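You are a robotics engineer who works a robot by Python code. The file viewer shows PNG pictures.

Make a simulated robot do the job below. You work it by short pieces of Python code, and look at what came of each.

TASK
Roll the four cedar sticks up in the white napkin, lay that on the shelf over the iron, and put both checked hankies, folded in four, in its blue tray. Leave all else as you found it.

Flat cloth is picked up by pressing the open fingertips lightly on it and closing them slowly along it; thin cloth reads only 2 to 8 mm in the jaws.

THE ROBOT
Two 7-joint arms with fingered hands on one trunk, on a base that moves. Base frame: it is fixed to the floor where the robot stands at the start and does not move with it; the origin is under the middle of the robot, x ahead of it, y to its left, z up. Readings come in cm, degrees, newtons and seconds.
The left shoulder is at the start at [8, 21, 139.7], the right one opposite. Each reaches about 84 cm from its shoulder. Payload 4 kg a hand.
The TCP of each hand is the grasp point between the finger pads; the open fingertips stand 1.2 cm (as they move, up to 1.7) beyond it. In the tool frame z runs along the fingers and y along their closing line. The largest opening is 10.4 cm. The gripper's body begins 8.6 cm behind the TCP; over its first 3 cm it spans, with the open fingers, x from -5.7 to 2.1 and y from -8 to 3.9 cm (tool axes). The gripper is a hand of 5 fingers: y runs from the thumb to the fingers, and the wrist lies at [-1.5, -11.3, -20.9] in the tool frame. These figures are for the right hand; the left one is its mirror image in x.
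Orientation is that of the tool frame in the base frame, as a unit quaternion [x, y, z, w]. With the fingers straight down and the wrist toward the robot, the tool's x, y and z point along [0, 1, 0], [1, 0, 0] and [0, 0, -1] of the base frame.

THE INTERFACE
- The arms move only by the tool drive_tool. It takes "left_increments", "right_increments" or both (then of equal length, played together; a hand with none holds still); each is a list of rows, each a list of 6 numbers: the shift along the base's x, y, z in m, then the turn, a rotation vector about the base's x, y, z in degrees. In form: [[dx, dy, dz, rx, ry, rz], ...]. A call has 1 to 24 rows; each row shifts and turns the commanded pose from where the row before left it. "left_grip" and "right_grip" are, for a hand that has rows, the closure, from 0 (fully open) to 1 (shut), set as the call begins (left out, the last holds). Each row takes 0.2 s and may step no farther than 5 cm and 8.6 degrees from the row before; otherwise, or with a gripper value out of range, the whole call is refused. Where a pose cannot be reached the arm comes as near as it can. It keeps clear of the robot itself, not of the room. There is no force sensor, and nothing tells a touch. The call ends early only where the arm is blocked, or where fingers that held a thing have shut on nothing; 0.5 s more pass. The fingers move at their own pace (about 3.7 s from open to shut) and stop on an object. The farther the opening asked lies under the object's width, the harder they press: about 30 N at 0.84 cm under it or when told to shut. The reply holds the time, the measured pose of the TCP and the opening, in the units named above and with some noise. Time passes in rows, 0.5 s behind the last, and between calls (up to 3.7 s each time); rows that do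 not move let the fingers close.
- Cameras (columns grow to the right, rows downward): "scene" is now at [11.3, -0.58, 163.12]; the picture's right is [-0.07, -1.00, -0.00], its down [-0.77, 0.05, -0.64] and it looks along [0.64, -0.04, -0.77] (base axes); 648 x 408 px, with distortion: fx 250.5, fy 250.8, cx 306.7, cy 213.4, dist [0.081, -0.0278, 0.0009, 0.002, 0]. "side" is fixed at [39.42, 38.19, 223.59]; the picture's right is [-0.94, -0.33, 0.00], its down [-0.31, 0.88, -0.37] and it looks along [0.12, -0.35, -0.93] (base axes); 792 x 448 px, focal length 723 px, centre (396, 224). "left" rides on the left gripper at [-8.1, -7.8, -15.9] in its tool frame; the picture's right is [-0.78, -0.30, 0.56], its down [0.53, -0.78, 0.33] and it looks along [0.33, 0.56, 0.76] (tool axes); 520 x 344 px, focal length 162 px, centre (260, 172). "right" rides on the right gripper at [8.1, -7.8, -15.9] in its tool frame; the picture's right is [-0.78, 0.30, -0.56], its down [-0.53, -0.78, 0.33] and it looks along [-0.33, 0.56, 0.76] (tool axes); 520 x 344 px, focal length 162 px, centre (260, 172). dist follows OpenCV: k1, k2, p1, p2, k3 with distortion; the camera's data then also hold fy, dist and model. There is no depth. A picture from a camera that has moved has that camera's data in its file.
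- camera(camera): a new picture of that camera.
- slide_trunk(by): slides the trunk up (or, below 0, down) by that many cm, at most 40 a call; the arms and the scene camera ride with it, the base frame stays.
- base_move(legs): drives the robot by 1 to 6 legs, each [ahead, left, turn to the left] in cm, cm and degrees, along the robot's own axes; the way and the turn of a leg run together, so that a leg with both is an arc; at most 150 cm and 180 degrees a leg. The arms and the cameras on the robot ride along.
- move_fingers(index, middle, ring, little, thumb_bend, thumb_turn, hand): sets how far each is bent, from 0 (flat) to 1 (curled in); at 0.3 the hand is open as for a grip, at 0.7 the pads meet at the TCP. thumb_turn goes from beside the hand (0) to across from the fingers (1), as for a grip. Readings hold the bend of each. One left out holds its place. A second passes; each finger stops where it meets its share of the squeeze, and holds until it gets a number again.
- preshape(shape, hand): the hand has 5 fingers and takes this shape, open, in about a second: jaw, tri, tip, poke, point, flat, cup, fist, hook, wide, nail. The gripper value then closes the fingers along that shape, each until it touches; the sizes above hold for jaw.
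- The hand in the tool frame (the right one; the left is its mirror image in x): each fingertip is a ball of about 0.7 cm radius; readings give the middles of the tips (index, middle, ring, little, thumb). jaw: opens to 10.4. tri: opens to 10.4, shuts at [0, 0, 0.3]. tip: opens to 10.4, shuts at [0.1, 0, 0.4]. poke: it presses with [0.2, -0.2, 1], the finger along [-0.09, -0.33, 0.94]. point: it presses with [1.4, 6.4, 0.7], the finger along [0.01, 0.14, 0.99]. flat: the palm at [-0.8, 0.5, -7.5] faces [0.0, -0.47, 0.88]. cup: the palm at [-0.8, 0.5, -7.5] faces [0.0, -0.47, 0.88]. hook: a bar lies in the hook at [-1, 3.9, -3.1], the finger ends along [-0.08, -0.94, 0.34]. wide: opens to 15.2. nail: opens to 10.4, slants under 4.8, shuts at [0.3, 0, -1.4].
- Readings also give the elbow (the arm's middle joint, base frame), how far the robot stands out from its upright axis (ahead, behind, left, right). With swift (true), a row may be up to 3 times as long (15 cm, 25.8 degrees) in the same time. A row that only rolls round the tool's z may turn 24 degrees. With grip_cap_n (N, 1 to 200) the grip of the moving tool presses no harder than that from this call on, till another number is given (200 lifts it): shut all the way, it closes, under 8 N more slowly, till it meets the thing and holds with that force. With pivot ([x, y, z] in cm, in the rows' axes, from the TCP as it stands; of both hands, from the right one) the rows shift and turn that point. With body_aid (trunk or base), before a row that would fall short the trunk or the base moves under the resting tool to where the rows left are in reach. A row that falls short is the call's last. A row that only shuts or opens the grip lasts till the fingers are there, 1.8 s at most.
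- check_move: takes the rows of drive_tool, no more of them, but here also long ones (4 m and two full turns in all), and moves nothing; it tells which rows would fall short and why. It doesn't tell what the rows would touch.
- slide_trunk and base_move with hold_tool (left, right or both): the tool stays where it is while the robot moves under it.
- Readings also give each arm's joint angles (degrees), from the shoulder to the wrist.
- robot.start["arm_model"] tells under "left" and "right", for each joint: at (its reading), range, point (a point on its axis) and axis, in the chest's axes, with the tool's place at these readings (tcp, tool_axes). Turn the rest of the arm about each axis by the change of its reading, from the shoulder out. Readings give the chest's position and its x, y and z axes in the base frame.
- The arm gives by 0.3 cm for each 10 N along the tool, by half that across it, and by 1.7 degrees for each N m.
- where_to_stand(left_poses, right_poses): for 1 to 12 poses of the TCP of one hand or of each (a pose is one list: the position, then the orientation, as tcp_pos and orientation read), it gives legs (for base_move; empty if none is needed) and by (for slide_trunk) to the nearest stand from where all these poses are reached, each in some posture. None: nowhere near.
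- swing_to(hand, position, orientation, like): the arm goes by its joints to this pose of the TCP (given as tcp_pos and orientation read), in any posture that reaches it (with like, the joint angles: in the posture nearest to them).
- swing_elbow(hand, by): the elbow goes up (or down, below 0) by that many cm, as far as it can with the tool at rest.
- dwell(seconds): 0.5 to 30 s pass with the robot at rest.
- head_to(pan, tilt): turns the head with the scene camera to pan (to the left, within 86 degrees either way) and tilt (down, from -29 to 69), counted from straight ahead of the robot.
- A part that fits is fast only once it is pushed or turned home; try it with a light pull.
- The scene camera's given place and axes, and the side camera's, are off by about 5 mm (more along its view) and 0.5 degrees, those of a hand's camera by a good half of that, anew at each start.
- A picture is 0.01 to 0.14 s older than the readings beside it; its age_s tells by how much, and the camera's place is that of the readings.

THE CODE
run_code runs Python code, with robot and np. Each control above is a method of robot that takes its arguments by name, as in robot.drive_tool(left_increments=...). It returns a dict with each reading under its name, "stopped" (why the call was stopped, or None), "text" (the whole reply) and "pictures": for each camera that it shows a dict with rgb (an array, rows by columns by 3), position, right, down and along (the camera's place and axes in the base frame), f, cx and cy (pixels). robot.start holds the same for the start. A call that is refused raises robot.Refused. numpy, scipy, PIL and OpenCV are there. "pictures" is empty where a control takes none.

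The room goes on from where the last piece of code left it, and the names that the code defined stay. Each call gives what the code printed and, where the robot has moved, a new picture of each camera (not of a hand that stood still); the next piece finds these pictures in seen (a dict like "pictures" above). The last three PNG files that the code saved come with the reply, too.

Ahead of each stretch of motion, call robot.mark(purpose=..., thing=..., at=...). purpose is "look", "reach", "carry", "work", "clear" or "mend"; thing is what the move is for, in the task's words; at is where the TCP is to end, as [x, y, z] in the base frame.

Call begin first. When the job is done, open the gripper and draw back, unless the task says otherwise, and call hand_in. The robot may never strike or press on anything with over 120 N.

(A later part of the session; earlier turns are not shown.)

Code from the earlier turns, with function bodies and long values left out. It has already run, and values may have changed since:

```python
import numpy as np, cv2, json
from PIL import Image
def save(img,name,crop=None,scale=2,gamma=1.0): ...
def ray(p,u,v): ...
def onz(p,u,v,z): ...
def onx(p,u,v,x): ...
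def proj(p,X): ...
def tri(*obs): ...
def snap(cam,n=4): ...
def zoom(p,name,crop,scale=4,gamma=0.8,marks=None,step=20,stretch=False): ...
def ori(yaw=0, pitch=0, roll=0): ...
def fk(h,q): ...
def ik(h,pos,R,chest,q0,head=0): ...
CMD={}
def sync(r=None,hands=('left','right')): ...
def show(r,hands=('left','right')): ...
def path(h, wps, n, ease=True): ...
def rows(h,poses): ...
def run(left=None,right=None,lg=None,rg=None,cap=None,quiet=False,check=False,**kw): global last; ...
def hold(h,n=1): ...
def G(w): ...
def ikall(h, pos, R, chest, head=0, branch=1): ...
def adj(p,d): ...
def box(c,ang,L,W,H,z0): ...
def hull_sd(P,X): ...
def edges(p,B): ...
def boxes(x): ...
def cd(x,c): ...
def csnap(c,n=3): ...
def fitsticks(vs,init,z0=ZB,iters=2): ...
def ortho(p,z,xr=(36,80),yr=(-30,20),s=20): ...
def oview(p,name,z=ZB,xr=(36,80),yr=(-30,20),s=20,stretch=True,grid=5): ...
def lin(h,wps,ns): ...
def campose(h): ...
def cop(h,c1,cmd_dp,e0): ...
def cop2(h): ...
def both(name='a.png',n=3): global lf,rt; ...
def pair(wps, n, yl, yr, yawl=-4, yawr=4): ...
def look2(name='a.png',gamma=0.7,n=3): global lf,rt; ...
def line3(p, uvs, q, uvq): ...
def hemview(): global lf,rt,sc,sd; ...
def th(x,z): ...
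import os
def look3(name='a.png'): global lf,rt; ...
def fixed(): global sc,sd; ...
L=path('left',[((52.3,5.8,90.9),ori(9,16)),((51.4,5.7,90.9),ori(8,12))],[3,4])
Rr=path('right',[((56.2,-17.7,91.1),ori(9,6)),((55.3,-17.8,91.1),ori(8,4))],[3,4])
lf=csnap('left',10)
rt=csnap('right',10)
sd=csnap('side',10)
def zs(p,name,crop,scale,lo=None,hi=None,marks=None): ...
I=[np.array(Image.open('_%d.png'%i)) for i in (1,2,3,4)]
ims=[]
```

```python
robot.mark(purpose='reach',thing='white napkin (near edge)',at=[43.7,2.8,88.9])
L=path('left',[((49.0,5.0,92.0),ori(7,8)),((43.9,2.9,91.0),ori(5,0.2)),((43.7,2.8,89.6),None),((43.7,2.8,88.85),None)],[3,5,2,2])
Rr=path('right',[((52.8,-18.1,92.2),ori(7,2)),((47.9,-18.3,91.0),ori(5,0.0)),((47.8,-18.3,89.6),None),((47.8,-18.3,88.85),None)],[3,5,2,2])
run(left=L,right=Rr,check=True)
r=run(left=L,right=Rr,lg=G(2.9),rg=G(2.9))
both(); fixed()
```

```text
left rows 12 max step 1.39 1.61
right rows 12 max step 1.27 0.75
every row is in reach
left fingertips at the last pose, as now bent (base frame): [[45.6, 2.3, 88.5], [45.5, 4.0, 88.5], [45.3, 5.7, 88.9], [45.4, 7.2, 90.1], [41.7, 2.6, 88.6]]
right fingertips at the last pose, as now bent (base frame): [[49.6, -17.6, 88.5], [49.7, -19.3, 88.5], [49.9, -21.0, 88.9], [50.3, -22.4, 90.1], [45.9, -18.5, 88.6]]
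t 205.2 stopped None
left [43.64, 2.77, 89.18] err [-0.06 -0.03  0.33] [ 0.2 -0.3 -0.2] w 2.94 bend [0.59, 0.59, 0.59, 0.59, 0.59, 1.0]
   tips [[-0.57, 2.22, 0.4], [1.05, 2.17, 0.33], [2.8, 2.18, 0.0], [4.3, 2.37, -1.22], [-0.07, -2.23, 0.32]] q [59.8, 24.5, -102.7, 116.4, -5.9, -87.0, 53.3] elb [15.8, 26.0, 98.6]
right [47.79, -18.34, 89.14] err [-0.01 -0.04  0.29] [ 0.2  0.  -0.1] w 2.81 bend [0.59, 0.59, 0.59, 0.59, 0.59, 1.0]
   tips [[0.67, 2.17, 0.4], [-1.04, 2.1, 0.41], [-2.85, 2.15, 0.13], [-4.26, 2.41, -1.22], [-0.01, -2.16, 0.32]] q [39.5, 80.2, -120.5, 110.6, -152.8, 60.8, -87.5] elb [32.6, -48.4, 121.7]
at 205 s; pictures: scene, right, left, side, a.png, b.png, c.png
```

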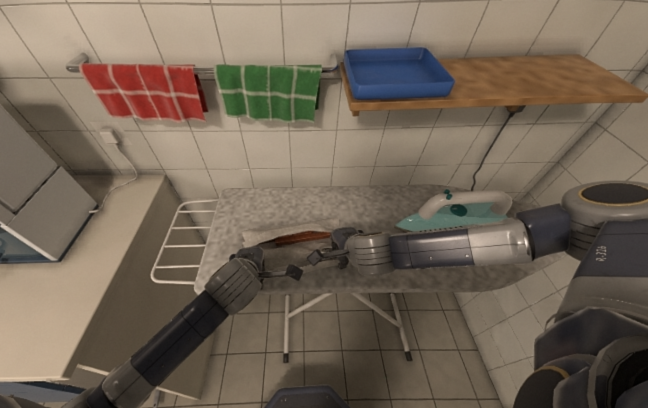

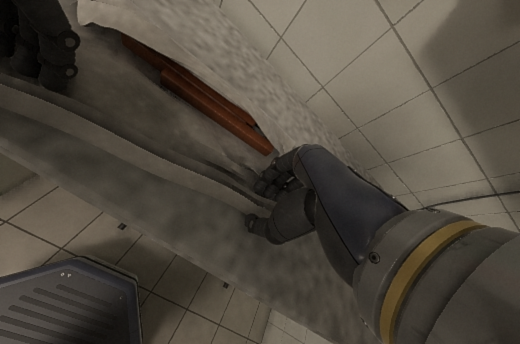

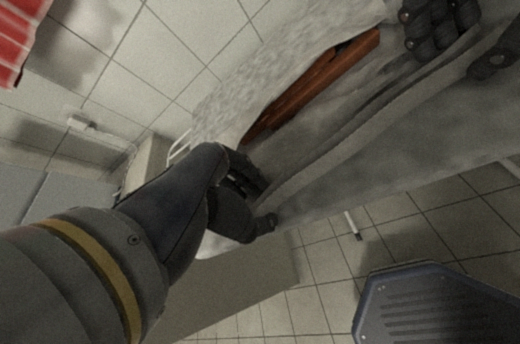

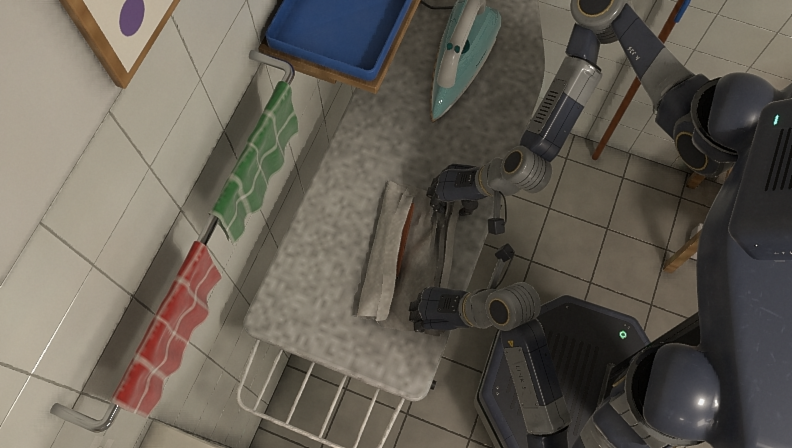

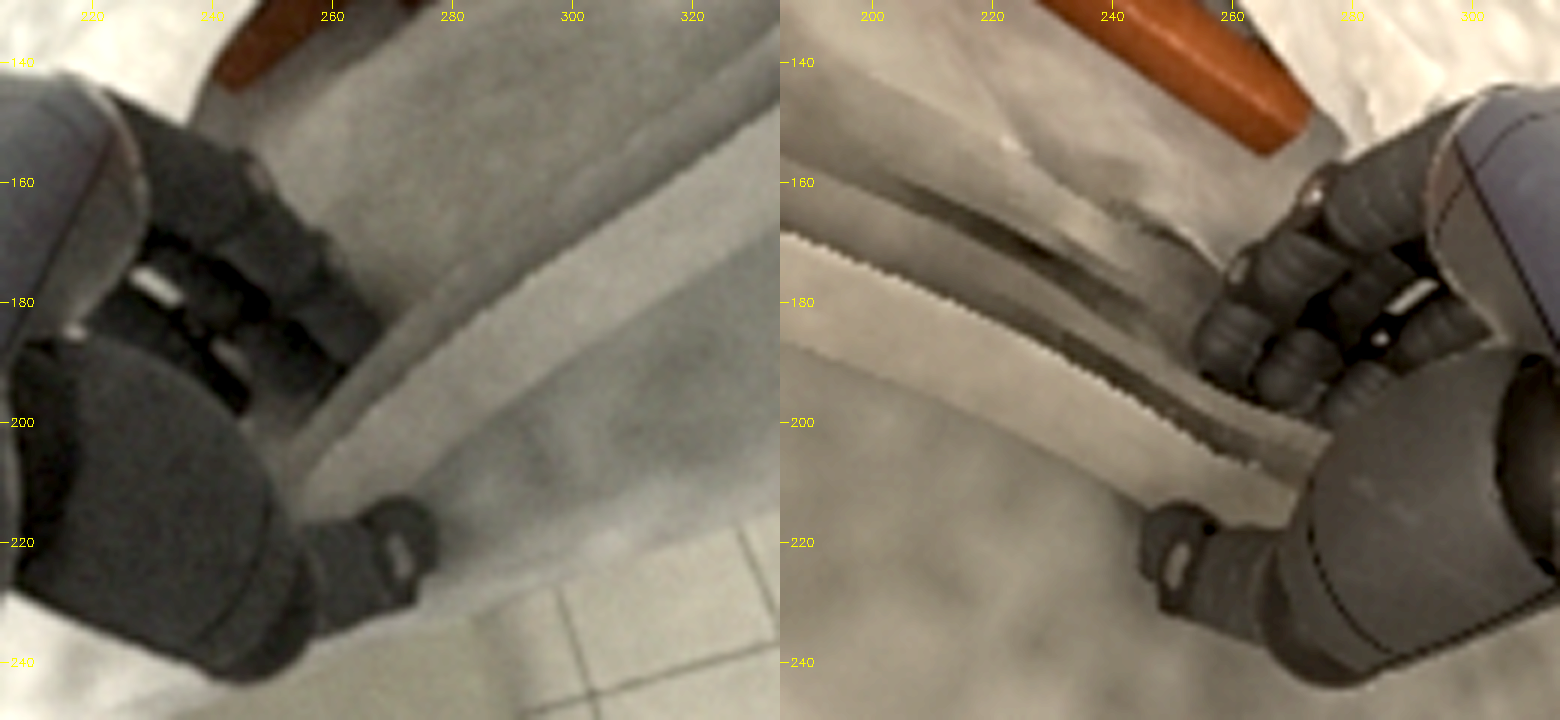

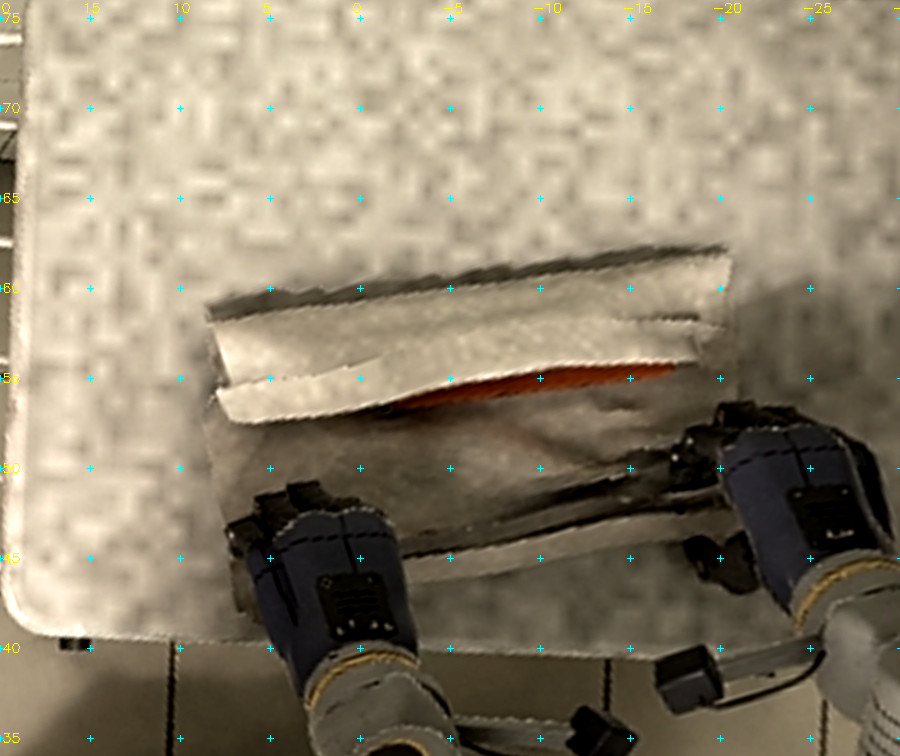

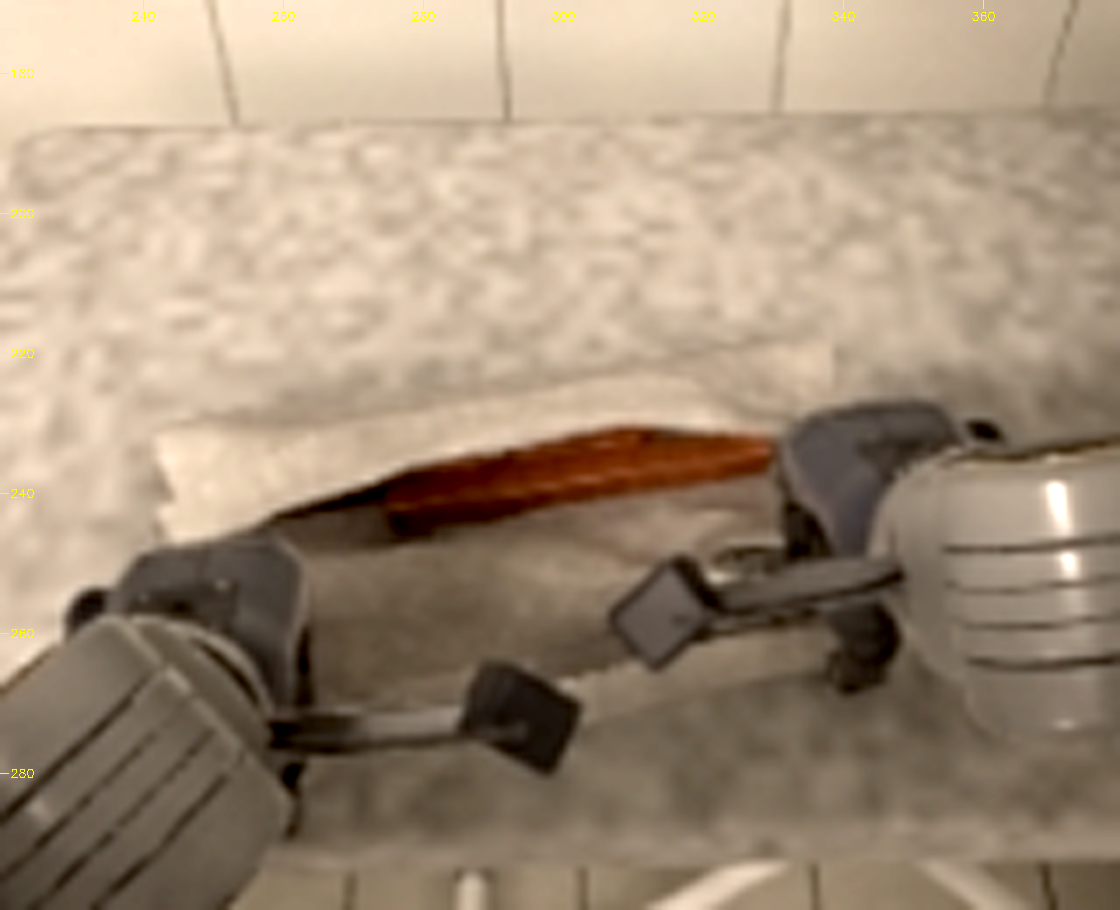

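```python
def prof(p,y,z,xs):
    g=p['rgb'].astype(np.float32).mean(2); v=[]
    for x in xs:
        uv=proj(p,[(x,y+d,z) for d in np.linspace(-.2,.2,3)])
        v.append(np.mean([cv2.getRectSubPix(g,(1,1),(float(u),float(w)))[0,0] for u,w in uv]))
    return v
a=np.hstack([oview(lf,None,88.9,(39,51),(-6,8),55,True,grid=1),oview(rt,None,88.9,(41,53),(-24,-10),55,True,grid=1)])
Image.fromarray(a).save('a.png')
print('L',[np.round(onz(lf,u,v,89.0),2) for u,v in ((276,193),(266,200),(258,207))],[np.round(onz(lf,u,v,89.0),2) for u,v in ((274,179),(263,191),(255,200))])
print('R',[np.round(onz(rt,u,v,89.0),2) for u,v in ((245,198),(255,204),(265,208))],[np.round(onz(rt,u,v,89.0),2) for u,v in ((250,190),(258,195),(268,199))])
```

```text
L [array([43.77,  0.88, 89.  ]), array([43.55,  2.37, 89.  ]), array([43.2 ,  3.67, 89.  ])] [array([45.54,  0.58, 89.  ]), array([44.8 ,  2.45, 89.  ]), array([44.21,  3.85, 89.  ])]
R [array([ 47.21, -16.77,  89.  ]), array([ 47.33, -18.22,  89.  ]), array([ 47.67, -19.66,  89.  ])] [array([ 48.46, -16.87,  89.  ]), array([ 48.56, -18.09,  89.  ]), array([ 48.95, -19.57,  89.  ])]
at 205 s; pictures: a.png
```

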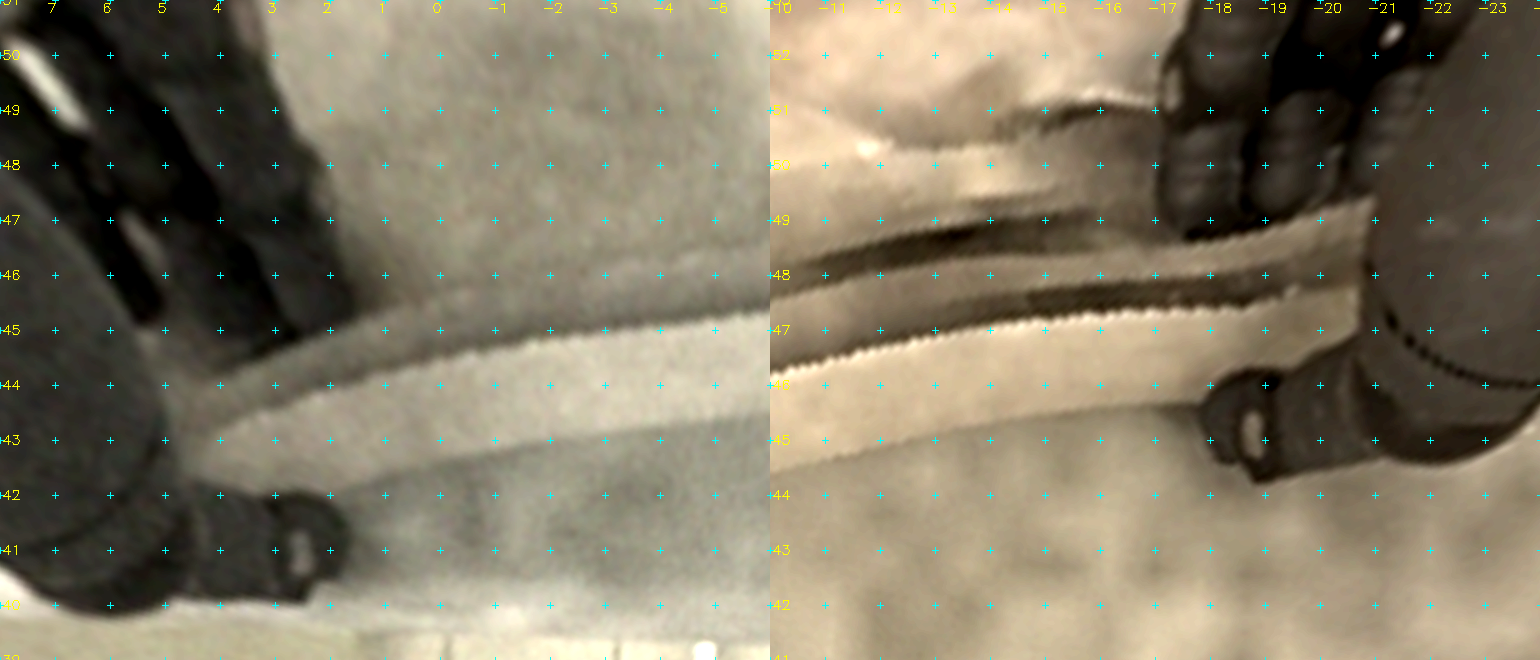

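```python
L=path('left',[((43.7,2.8,90.6),None)],2); Rr=path('right',[((47.8,-18.3,90.6),None)],2)
r=run(left=L,right=Rr,quiet=True)
L=path('left',[((43.05,2.7,90.5),ori(7,0)),((43.05,2.7,89.5),None),((43.05,2.7,88.87),None)],[3,2,2])
Rr=path('right',[((46.9,-18.3,90.5),ori(7,0)),((46.9,-18.3,89.5),None),((46.9,-18.3,88.87),None)],[3,2,2])
r=run(left=L,right=Rr,lg=G(1.6),rg=G(1.55))
both()
```

```text
t 208.2 stopped None
left [43.0, 2.67, 89.18] err [-0.05 -0.03  0.31] [ 0.2 -0.3 -0.4] w 1.54 bend [0.64, 0.64, 0.64, 0.64, 0.64, 1.0]
   tips [[-0.63, 1.49, 0.31], [1.19, 1.44, 0.4], [2.78, 1.64, -0.03], [4.23, 1.83, -1.24], [-0.01, -1.52, 0.29]] q [59.9, 23.3, -103.6, 117.0, -7.8, -89.0, 54.9] elb [15.5, 25.6, 98.4]
right [46.85, -18.35, 89.13] err [-0.05 -0.05  0.26] [ 0.2 -0.2 -0.2] w 1.62 bend [0.65, 0.64, 0.64, 0.64, 0.64, 1.0]
   tips [[0.57, 1.42, 0.39], [-1.13, 1.54, 0.42], [-2.76, 1.47, 0.02], [-4.33, 1.82, -1.2], [-0.01, -1.49, 0.33]] q [40.8, 80.0, -121.3, 112.5, -154.5, 60.4, -88.1] elb [32.2, -48.8, 121.6]
at 208 s; pictures: scene, right, left, side, a.png
```

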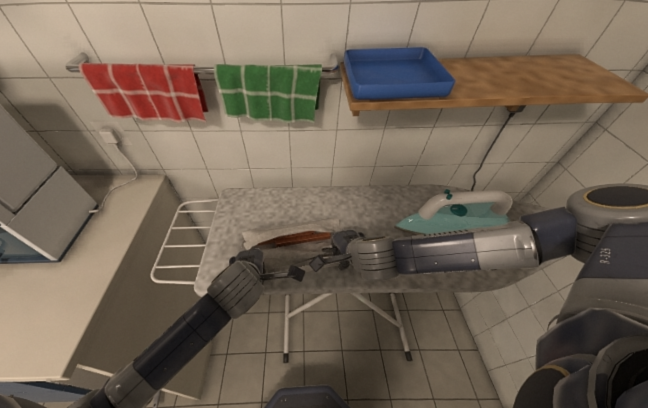

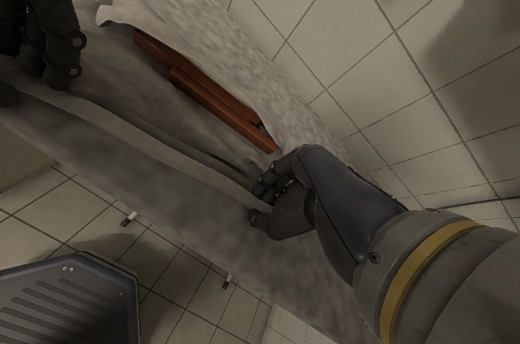

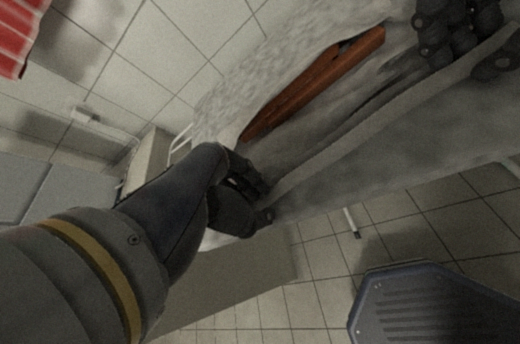

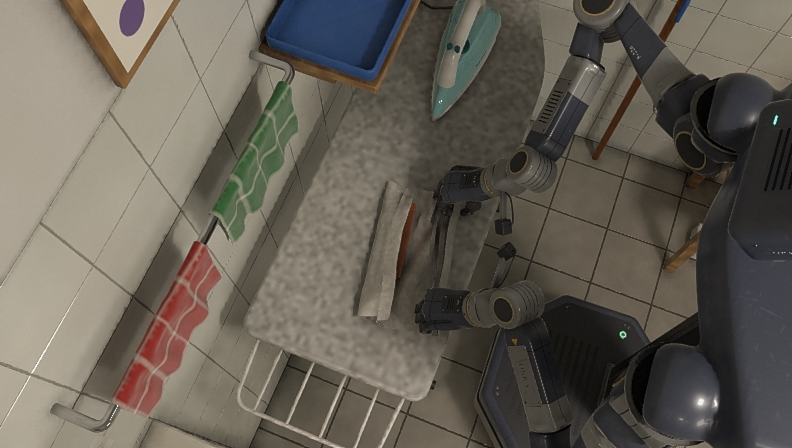

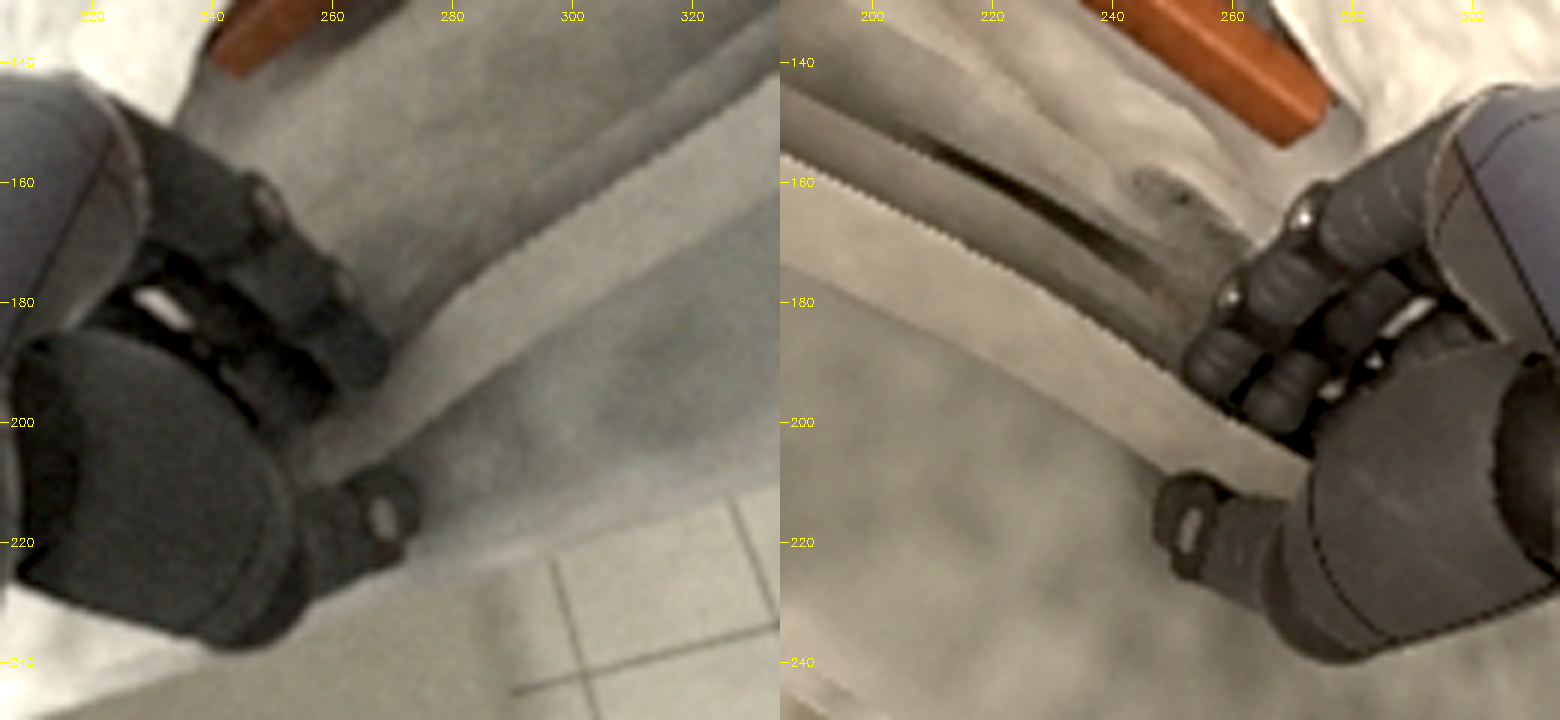

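```python
robot.mark(purpose='work',thing='white napkin (pinch the near edge)',at=[43.6,2.8,88.9])
d7=np.array([np.cos(np.radians(7)),np.sin(np.radians(7)),0])
L=lin('left',[(CMD['left'][0]+0.6*d7,None),(None,None)],[3,3]); Rr=lin('right',[(CMD['right'][0]+0.4*d7,None),(None,None)],[3,3])
r=run(left=L,right=Rr,lg=1,rg=1,cap=20)
both(); look3('b.png')
```

```text
t 209.9 stopped None
left [43.73, 2.67, 89.2] err [ 0.08 -0.1   0.33] [ 0.1 -0.4 -0.4] w 0.0 bend [0.7, 0.71, 0.72, 0.72, 0.7, 1.0]
   tips [[-0.52, 0.25, 0.44], [1.25, 0.15, 0.44], [2.78, -0.11, 0.07], [4.28, 0.2, -1.24], [0.14, -0.42, 0.28]] q [57.8, 23.2, -100.7, 115.9, -7.3, -88.5, 54.0] elb [15.8, 25.3, 98.3]
right [47.22, -18.19, 89.2] err [-0.08  0.06  0.33] [ 0.4  0.1 -0.1] w 0.0 bend [0.7, 0.71, 0.72, 0.72, 0.7, 1.0]
   tips [[0.5, 0.24, 0.41], [-1.09, 0.12, 0.4], [-2.81, -0.01, 0.03], [-4.3, 0.04, -1.19], [-0.14, -0.77, 0.41]] q [40.3, 80.3, -120.8, 111.7, -153.3, 59.9, -88.7] elb [32.4, -48.7, 121.7]
at 210 s; pictures: scene, right, left, side, a.png, b.png
```

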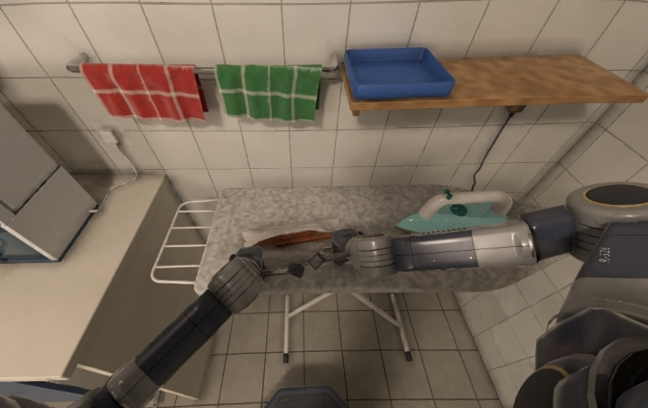

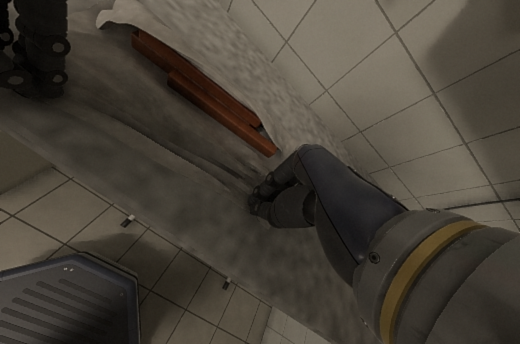

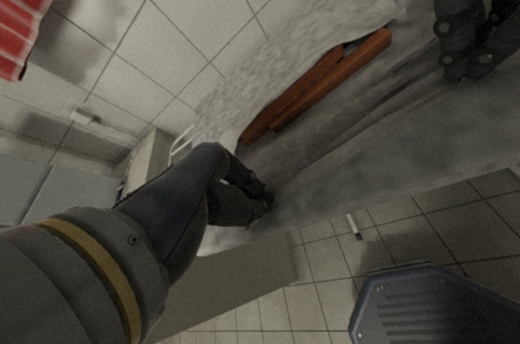

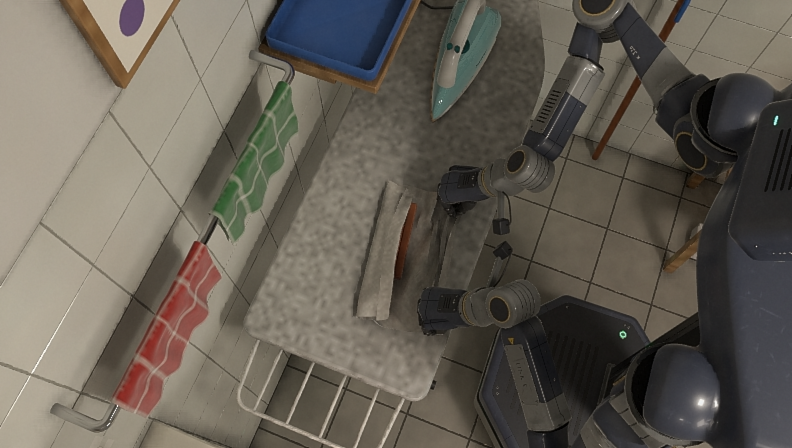

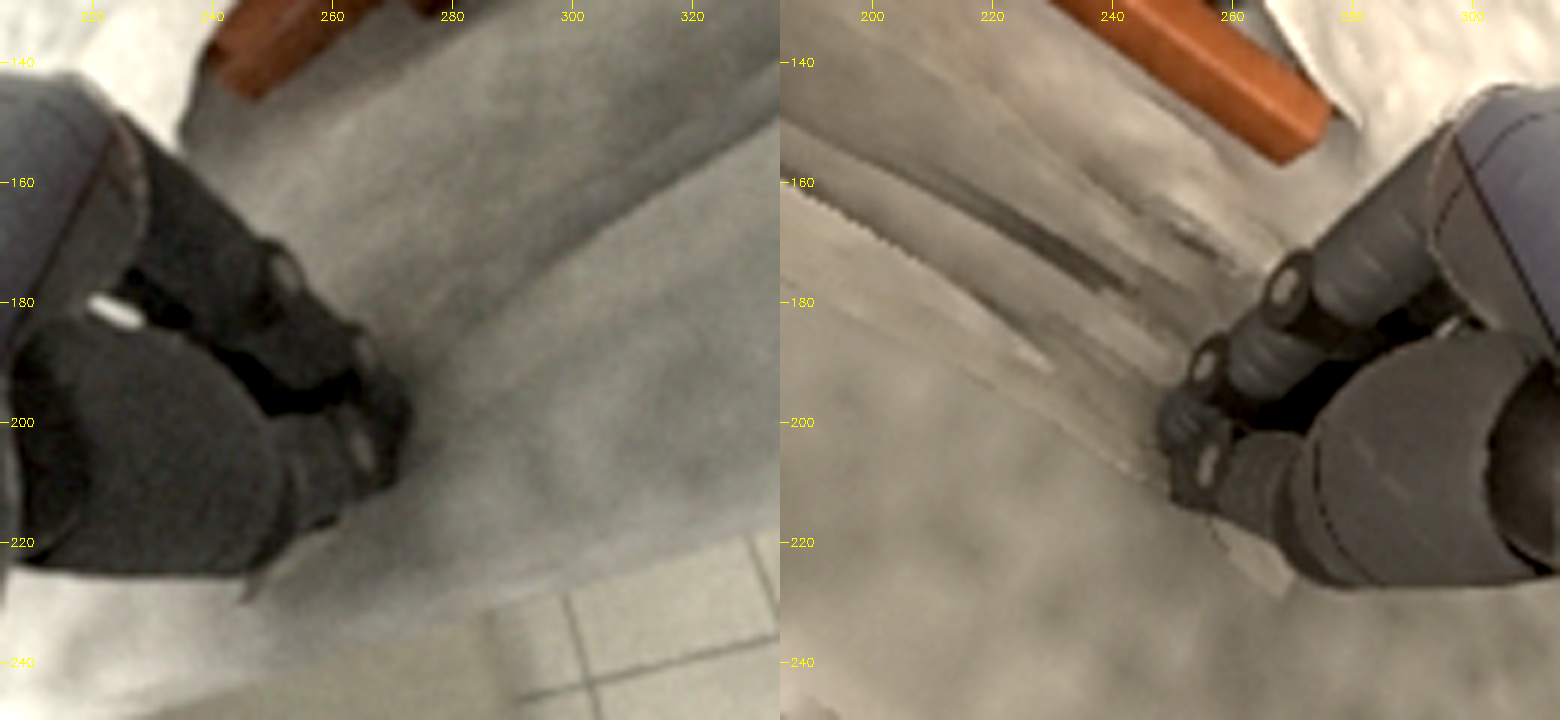

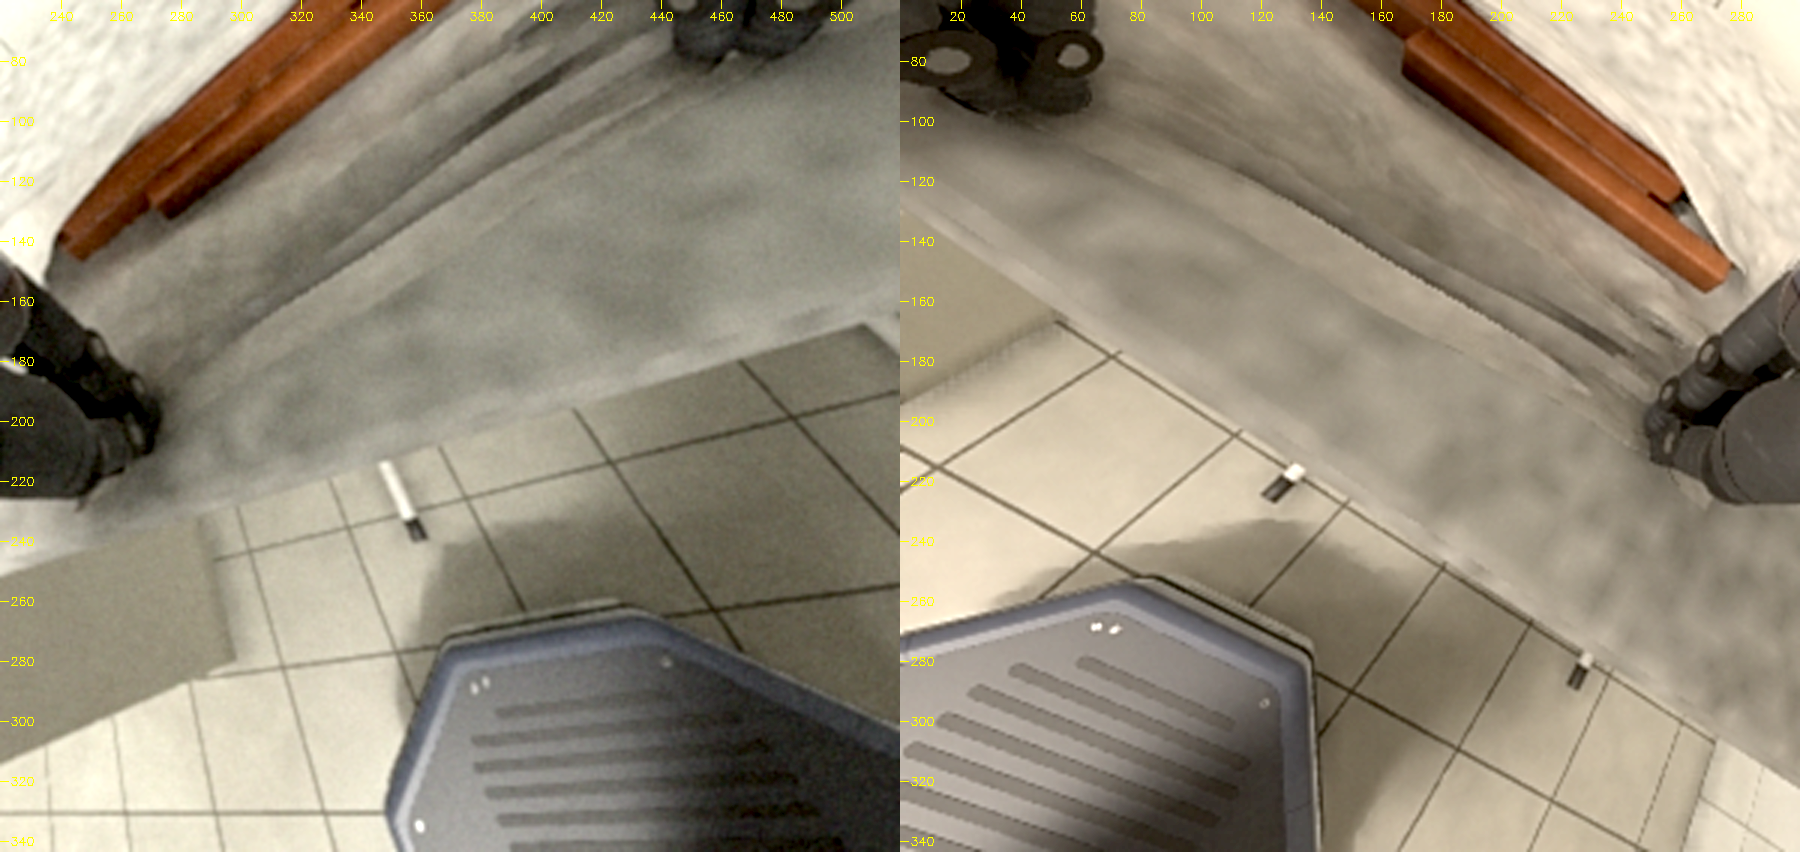

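```python
L=path('left',[(CMD['left'][0]+[0,0,2.4],None)],3); Rr=path('right',[(CMD['right'][0]+[0,0,2.4],None)],3)
r=run(left=L,right=Rr)
look2('a.png'); fixed()
```

```text
t 211.3 stopped None
left [43.6, 2.69, 91.36] err [-0.05 -0.08  0.09] [ 0.2 -0.1 -0.4] w 0.0 bend [0.7, 0.71, 0.72, 0.72, 0.7, 1.0]
   tips [[-0.65, 0.29, 0.42], [0.91, 0.16, 0.36], [2.82, 0.03, 0.08], [4.28, 0.2, -1.24], [0.15, -0.27, 0.28]] q [52.3, 23.3, -94.0, 118.6, -6.2, -93.4, 52.1] elb [16.8, 24.6, 98.2]
right [47.27, -18.34, 91.38] err [-0.03 -0.09  0.11] [ 0.2  0.  -0.2] w 0.0 bend [0.71, 0.71, 0.72, 0.72, 0.7, 1.0]
   tips [[0.75, -0.05, 0.26], [-1.06, 0.34, 0.49], [-2.81, -0.01, 0.03], [-4.3, 0.04, -1.19], [-0.27, -0.24, 0.23]] q [40.7, 83.7, -118.4, 114.3, -149.5, 61.1, -89.6] elb [32.3, -49.0, 123.4]
at 211 s; pictures: scene, right, left, side, a.png, b.png, c.png
```

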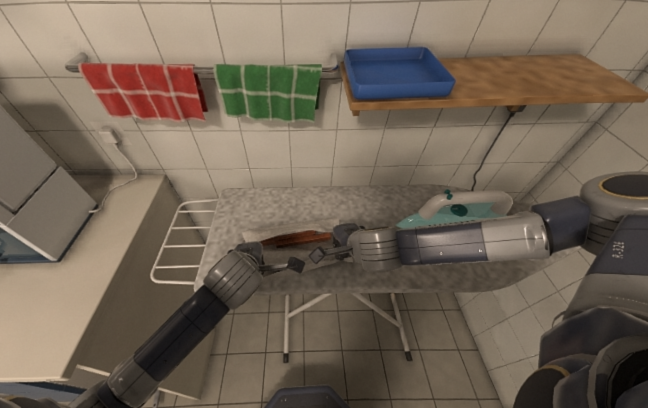

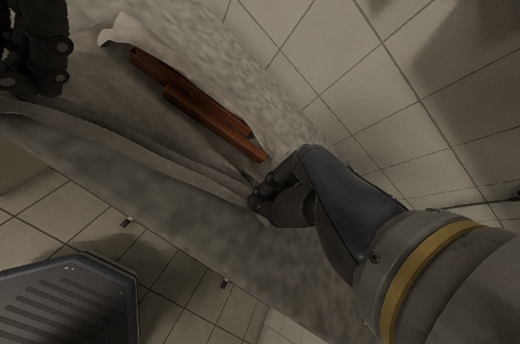

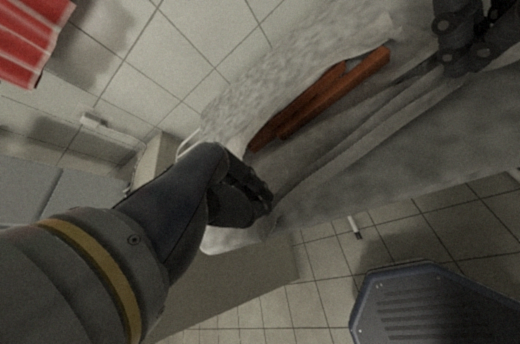

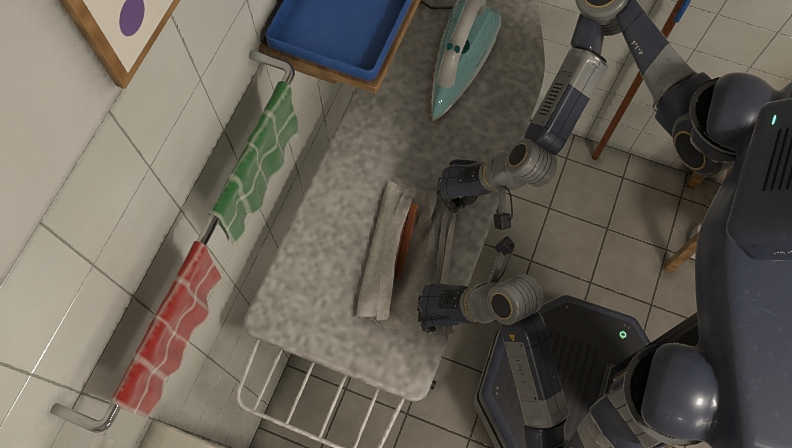

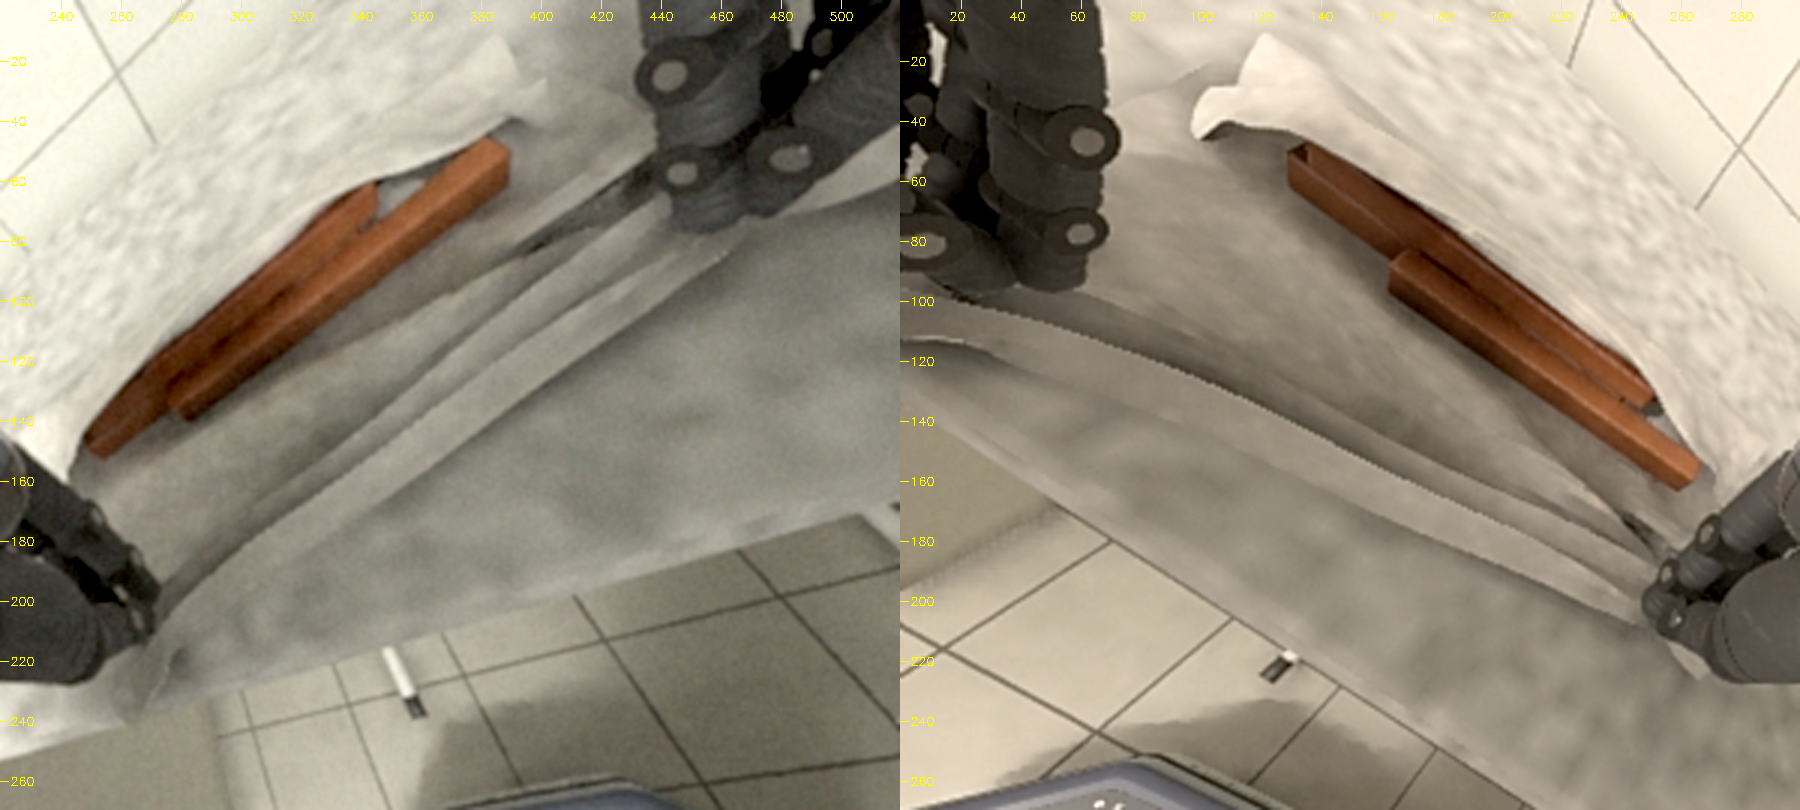

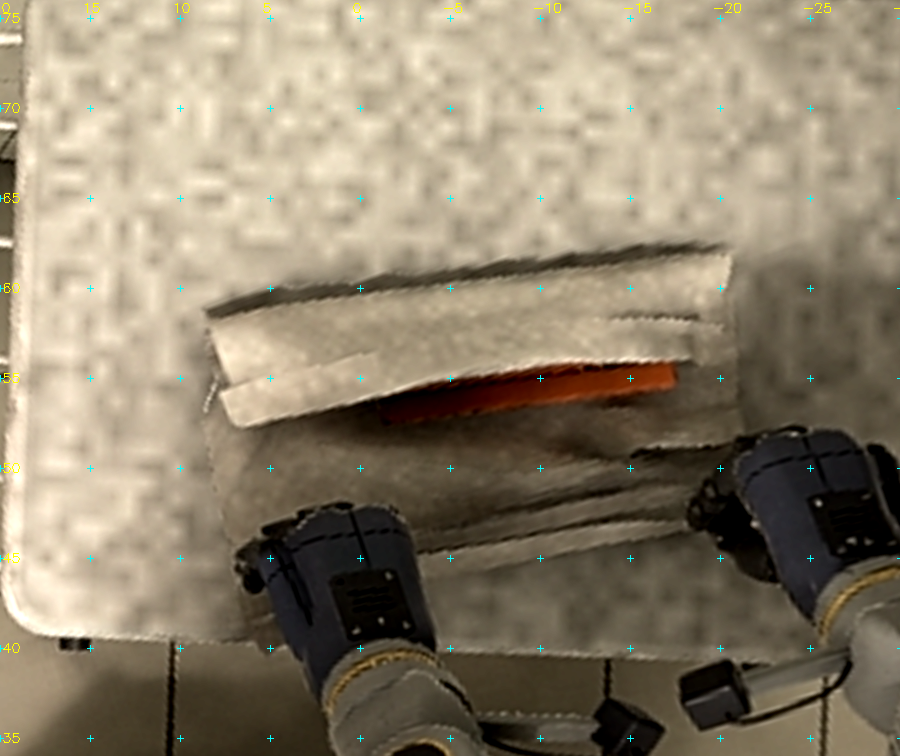

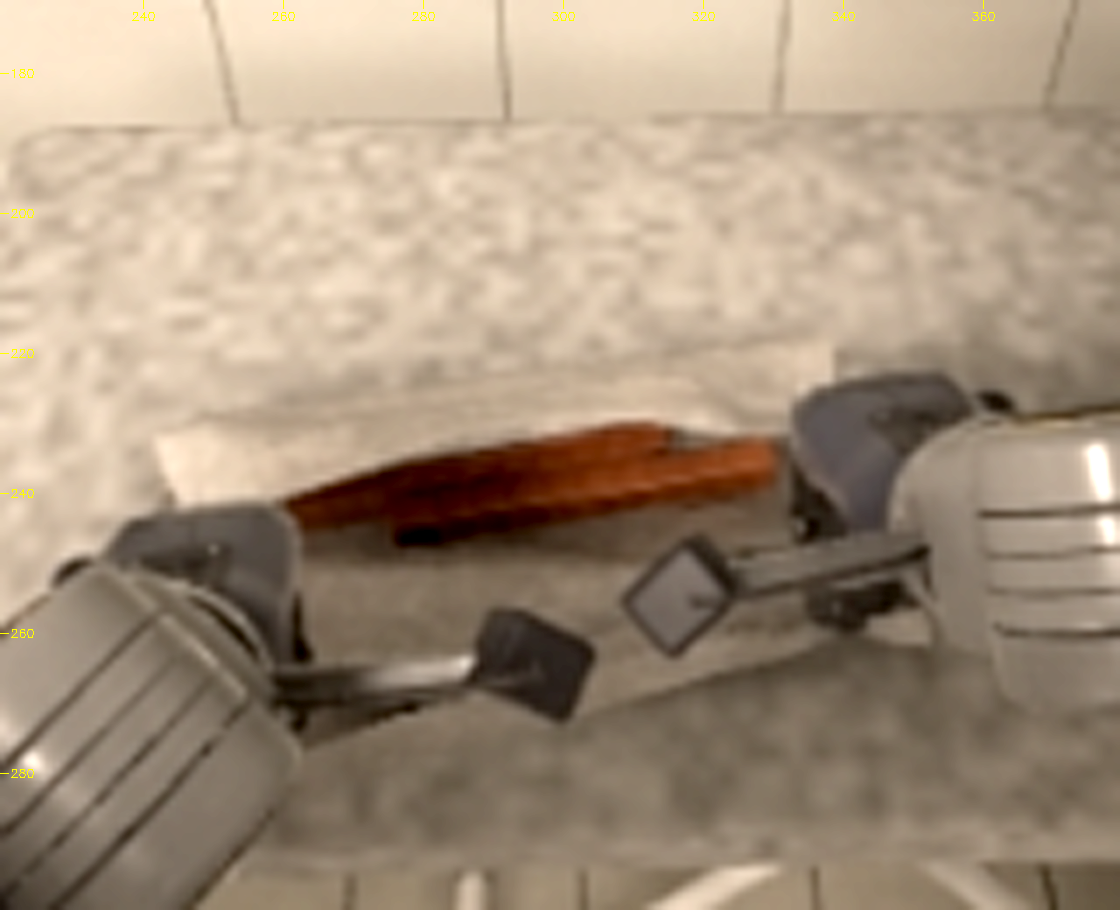

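```python
lf=csnap('left',5); rt=csnap('right',5)
zoom(lf,'a.png',(230,0,420,170),6,stretch=True,gamma=.7,step=10)
zoom(rt,'b.png',(90,0,290,180),6,stretch=True,gamma=.7,step=10)
a=np.hstack([oview(lf,None,88.7,(39,51),(-6,8),55,True,grid=1),oview(rt,None,88.7,(41,53),(-24,-10),55,True,grid=1)])
Image.fromarray(a).save('c.png')
```

```text
at 211 s; pictures: a.png, b.png, c.png
```

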